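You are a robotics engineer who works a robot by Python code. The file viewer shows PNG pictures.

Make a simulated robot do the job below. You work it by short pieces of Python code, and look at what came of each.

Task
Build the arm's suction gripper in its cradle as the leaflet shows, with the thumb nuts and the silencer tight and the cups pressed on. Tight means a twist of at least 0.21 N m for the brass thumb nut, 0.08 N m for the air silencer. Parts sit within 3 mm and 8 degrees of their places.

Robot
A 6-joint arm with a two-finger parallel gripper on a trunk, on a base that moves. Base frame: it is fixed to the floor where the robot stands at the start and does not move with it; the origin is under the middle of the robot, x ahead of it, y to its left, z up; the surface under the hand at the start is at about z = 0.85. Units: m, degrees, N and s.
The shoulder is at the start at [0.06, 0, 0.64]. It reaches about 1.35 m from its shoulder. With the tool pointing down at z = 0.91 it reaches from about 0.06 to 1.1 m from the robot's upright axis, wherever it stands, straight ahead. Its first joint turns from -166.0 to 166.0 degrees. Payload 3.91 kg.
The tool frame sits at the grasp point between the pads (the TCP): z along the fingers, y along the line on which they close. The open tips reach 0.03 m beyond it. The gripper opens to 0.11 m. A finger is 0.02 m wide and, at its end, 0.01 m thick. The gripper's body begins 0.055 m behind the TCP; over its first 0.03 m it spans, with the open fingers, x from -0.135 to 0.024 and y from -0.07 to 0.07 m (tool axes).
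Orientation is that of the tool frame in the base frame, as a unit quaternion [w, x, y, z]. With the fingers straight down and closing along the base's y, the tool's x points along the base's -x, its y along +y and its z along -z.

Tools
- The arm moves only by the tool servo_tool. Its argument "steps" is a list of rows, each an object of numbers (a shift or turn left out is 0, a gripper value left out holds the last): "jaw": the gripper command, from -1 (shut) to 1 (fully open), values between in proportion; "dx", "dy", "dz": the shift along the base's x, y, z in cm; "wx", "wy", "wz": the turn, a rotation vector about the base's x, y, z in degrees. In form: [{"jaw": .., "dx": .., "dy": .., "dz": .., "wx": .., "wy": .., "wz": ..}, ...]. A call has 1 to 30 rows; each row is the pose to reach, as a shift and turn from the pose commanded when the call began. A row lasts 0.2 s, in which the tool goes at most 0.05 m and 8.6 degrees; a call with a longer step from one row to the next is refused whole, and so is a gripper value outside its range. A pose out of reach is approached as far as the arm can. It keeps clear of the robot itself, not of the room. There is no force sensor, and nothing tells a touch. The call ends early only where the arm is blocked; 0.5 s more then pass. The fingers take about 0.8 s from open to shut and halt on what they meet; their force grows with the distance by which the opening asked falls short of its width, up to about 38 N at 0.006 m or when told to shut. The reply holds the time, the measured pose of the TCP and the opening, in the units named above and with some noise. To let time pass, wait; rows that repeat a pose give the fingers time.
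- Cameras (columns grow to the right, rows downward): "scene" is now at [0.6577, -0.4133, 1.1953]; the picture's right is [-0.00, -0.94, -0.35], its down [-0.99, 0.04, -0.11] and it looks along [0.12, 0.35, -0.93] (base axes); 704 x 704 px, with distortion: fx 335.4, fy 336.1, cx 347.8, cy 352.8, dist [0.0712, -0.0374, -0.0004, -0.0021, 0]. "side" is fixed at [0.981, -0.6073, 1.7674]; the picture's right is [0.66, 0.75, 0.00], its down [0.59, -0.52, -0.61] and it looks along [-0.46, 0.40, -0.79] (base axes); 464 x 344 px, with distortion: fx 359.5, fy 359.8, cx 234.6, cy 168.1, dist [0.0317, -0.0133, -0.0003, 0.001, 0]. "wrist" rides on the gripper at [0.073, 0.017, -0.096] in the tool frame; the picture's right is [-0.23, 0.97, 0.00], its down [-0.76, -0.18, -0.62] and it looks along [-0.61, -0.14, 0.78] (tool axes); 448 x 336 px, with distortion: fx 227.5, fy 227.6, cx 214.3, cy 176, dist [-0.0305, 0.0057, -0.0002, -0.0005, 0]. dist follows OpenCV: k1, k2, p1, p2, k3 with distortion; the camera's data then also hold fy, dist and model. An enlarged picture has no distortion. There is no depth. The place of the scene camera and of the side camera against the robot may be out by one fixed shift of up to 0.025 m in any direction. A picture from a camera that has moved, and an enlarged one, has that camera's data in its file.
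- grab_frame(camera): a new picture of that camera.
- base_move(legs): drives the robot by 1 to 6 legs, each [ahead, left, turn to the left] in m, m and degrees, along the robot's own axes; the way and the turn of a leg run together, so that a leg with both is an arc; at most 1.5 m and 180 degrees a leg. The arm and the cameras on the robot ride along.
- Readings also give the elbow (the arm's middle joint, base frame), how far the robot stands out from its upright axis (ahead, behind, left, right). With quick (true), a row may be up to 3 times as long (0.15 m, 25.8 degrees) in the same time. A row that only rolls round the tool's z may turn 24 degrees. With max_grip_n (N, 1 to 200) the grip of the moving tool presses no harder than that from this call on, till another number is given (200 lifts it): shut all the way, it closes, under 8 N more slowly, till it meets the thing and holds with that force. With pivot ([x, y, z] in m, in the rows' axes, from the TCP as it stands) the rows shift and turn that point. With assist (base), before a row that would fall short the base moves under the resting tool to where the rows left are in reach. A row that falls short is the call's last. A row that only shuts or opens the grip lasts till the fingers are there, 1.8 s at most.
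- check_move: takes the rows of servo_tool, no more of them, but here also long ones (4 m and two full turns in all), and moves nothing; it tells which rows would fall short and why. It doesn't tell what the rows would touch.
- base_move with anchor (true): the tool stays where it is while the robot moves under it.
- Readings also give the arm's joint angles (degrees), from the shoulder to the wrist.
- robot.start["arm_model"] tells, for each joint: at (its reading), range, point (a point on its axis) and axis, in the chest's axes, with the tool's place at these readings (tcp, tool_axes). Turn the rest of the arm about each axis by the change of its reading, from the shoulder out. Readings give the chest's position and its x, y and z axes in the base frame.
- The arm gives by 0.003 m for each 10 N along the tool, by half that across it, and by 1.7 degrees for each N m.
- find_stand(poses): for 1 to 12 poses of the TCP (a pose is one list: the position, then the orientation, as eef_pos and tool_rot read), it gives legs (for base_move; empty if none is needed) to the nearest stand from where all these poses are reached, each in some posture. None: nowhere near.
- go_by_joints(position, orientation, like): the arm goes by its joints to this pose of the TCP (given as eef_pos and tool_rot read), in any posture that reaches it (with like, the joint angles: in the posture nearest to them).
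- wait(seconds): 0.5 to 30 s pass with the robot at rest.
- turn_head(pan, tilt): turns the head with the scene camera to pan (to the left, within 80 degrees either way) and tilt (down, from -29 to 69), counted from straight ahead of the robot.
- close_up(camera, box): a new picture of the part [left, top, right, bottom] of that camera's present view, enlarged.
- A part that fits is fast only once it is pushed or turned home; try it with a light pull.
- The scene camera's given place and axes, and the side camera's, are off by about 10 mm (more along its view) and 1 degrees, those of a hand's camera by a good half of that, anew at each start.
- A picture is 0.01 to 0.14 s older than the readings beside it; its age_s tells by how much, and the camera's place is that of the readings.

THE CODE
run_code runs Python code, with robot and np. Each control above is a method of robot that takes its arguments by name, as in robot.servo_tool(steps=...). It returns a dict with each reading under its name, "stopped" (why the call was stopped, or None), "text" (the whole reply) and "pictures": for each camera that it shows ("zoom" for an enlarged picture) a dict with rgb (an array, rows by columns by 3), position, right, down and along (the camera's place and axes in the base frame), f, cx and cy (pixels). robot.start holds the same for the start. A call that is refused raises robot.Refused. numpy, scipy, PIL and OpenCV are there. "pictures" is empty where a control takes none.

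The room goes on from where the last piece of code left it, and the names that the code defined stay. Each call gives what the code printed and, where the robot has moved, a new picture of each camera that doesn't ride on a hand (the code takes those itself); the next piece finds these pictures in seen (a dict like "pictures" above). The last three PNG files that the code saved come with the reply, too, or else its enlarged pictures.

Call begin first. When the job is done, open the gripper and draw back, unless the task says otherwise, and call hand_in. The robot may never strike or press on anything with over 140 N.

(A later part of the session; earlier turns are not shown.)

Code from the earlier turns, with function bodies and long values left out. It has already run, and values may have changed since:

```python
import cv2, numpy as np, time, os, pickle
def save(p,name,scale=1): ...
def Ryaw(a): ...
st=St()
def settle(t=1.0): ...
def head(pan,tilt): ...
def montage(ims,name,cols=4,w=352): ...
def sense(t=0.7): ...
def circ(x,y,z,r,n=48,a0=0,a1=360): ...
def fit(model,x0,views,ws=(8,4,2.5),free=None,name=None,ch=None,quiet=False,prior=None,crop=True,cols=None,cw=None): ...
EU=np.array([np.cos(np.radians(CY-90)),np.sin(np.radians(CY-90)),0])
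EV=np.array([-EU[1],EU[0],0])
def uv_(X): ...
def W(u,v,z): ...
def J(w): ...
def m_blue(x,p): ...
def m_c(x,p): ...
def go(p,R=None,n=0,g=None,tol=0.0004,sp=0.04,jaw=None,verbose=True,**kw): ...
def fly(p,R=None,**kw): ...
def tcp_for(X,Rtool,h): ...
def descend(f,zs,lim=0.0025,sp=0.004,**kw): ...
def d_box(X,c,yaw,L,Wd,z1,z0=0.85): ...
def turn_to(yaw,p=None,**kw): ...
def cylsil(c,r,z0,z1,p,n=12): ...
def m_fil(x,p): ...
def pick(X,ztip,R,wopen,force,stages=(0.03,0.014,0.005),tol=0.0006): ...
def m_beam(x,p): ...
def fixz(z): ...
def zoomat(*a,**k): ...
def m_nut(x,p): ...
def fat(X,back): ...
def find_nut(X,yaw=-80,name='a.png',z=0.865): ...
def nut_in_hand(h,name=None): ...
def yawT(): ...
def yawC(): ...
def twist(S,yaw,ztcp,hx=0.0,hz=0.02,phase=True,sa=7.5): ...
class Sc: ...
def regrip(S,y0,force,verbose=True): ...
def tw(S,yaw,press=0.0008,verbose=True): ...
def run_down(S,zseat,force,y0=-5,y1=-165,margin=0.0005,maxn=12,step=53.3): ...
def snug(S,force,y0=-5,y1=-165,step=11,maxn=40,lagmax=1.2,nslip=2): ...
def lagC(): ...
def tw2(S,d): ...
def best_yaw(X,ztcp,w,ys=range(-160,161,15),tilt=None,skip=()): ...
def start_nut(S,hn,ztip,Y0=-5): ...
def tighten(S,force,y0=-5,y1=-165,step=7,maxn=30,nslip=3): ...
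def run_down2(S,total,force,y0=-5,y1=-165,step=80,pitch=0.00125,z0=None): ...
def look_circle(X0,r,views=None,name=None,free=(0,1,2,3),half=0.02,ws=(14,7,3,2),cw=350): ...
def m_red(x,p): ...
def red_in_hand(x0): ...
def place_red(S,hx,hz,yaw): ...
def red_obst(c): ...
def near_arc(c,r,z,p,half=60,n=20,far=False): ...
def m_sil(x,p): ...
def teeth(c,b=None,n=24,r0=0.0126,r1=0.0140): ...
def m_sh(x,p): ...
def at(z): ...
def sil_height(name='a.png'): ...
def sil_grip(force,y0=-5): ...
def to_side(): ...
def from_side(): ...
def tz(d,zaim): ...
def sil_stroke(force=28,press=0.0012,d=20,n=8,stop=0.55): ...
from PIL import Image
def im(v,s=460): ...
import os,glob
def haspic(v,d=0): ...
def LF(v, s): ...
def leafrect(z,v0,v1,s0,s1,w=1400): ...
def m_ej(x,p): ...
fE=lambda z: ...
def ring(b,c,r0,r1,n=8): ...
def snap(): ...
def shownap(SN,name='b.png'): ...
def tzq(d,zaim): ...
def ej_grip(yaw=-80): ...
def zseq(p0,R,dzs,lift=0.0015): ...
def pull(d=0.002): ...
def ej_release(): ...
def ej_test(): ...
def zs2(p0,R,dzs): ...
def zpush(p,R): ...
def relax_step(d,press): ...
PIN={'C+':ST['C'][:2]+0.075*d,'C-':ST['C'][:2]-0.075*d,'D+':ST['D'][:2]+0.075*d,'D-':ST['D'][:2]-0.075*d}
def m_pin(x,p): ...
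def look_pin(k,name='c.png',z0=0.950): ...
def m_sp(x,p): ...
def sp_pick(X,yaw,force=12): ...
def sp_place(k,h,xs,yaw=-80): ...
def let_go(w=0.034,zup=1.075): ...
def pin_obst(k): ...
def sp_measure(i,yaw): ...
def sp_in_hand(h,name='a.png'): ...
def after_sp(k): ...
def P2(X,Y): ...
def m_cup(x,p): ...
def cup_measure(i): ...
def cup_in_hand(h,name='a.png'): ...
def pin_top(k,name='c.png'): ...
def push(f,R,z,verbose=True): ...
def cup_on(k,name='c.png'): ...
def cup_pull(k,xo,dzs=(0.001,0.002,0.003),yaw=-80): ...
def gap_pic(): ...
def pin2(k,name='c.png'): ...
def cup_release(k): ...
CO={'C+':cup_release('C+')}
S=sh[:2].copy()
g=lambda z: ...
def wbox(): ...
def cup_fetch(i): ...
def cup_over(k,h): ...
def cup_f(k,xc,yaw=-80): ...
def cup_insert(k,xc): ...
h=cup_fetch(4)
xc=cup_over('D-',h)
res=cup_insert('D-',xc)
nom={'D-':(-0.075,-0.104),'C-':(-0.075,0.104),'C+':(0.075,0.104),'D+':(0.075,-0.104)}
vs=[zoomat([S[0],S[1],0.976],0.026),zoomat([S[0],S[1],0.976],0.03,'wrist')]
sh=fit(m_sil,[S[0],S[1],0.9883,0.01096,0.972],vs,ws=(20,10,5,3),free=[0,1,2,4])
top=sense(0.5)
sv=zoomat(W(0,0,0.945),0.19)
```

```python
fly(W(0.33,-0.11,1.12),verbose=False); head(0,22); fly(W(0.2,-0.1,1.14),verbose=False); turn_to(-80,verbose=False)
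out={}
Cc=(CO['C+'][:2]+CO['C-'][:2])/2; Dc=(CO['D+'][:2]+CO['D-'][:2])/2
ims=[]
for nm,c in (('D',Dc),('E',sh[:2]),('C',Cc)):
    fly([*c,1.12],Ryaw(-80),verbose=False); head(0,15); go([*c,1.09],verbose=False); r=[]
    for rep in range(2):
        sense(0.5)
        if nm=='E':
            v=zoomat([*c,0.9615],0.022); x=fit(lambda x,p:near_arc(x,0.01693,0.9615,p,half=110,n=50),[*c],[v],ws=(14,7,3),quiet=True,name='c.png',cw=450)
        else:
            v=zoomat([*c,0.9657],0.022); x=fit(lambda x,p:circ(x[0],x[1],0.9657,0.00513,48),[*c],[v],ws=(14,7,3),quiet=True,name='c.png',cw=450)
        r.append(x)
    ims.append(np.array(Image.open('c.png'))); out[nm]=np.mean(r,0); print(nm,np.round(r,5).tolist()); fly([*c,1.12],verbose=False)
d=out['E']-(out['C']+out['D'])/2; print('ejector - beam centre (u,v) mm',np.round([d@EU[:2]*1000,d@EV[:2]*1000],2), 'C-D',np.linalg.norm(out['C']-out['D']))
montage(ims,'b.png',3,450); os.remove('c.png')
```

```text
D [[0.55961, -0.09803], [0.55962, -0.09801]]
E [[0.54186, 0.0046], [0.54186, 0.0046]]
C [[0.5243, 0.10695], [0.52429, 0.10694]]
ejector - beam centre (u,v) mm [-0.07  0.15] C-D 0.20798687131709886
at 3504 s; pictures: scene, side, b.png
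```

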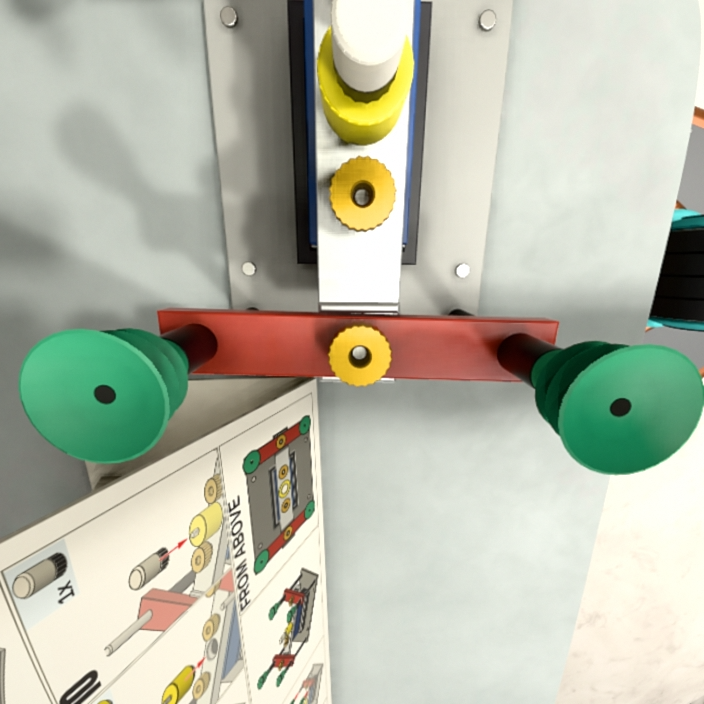

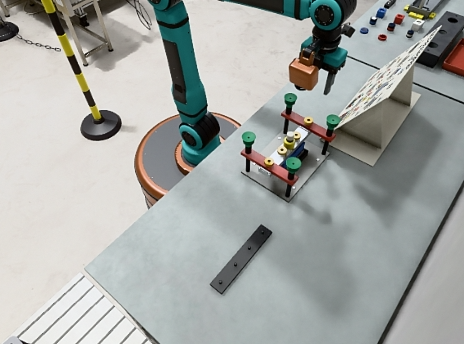

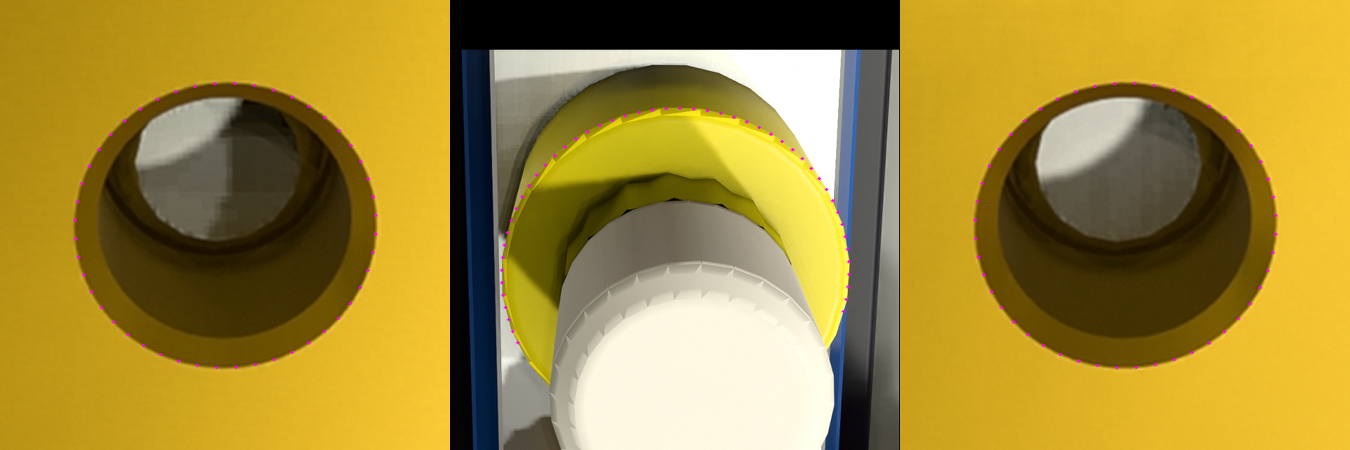

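```python
fly([st.pt[0],st.pt[1],1.2],verbose=False); fly([0.42,-0.27,1.22],Ryaw(-80),jaw=1,verbose=False); settle(3); print(st.last['text'])
z=robot.close_up(camera='side',box=[170,70,370,220])['pictures']['zoom']; save(z,'b.png',2.5)
```

```text
time_s: 3511.5
eef_pos: [0.4236, -0.2711, 1.2193]
tool_rot: [0.0, 0.645, 0.764, 0.0]
width: 0.1094
joint angles: [36.8, -10.5, 0.0, 84.6, -0.1, 105.8, 43.5]
elbow: [0.0099, 0.0381, 1.2319]
robot x, y, heading: [-0.0019, 0.0019, 0.1]
stands out: [0.494, 0.305, 0.305, 0.393]
chest position: [0.0606, -0.0003, 0.6386]
chest axes: [[1.0, 0.0, -0.0018], [0.0, 1.0, 0.0006], [0.0018, -0.0006, 1.0]]
head pan, tilt: [0.0, 14.9]
at 3512 s; pictures: scene, side, b.png
```

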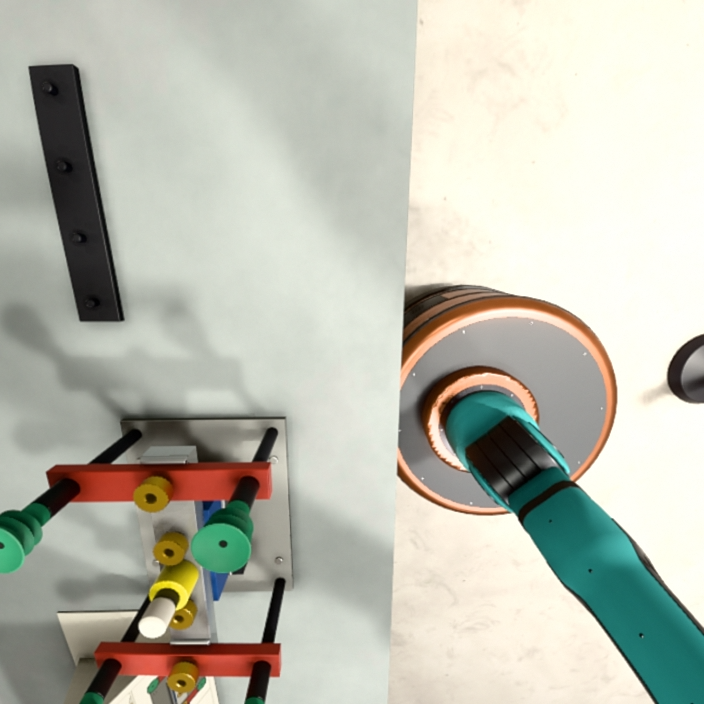

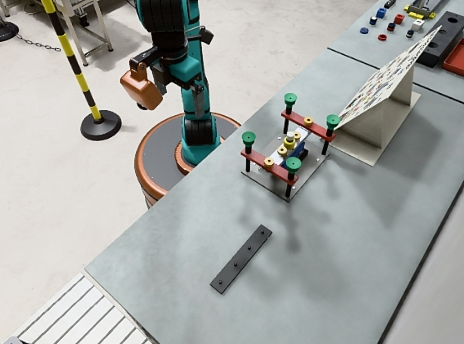

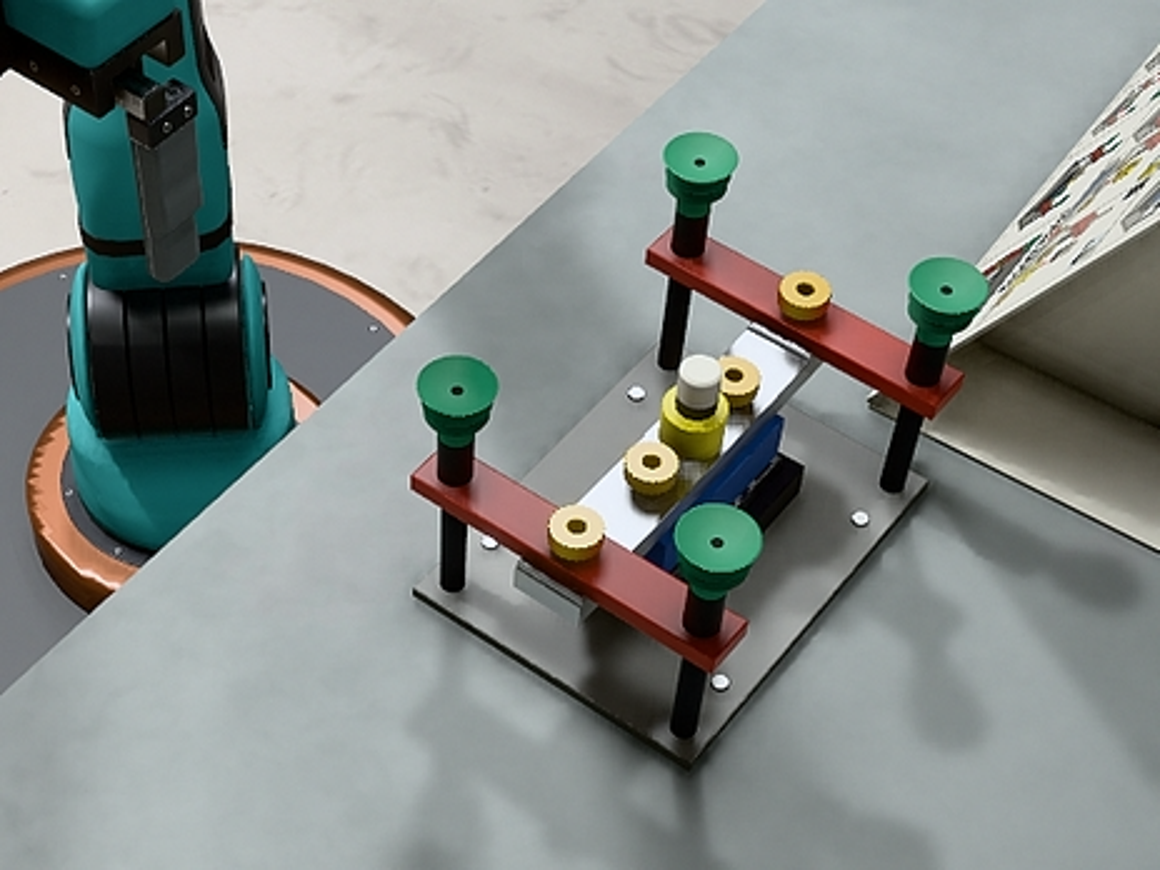

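Request:
hand_in()

```text
Handed in.
```

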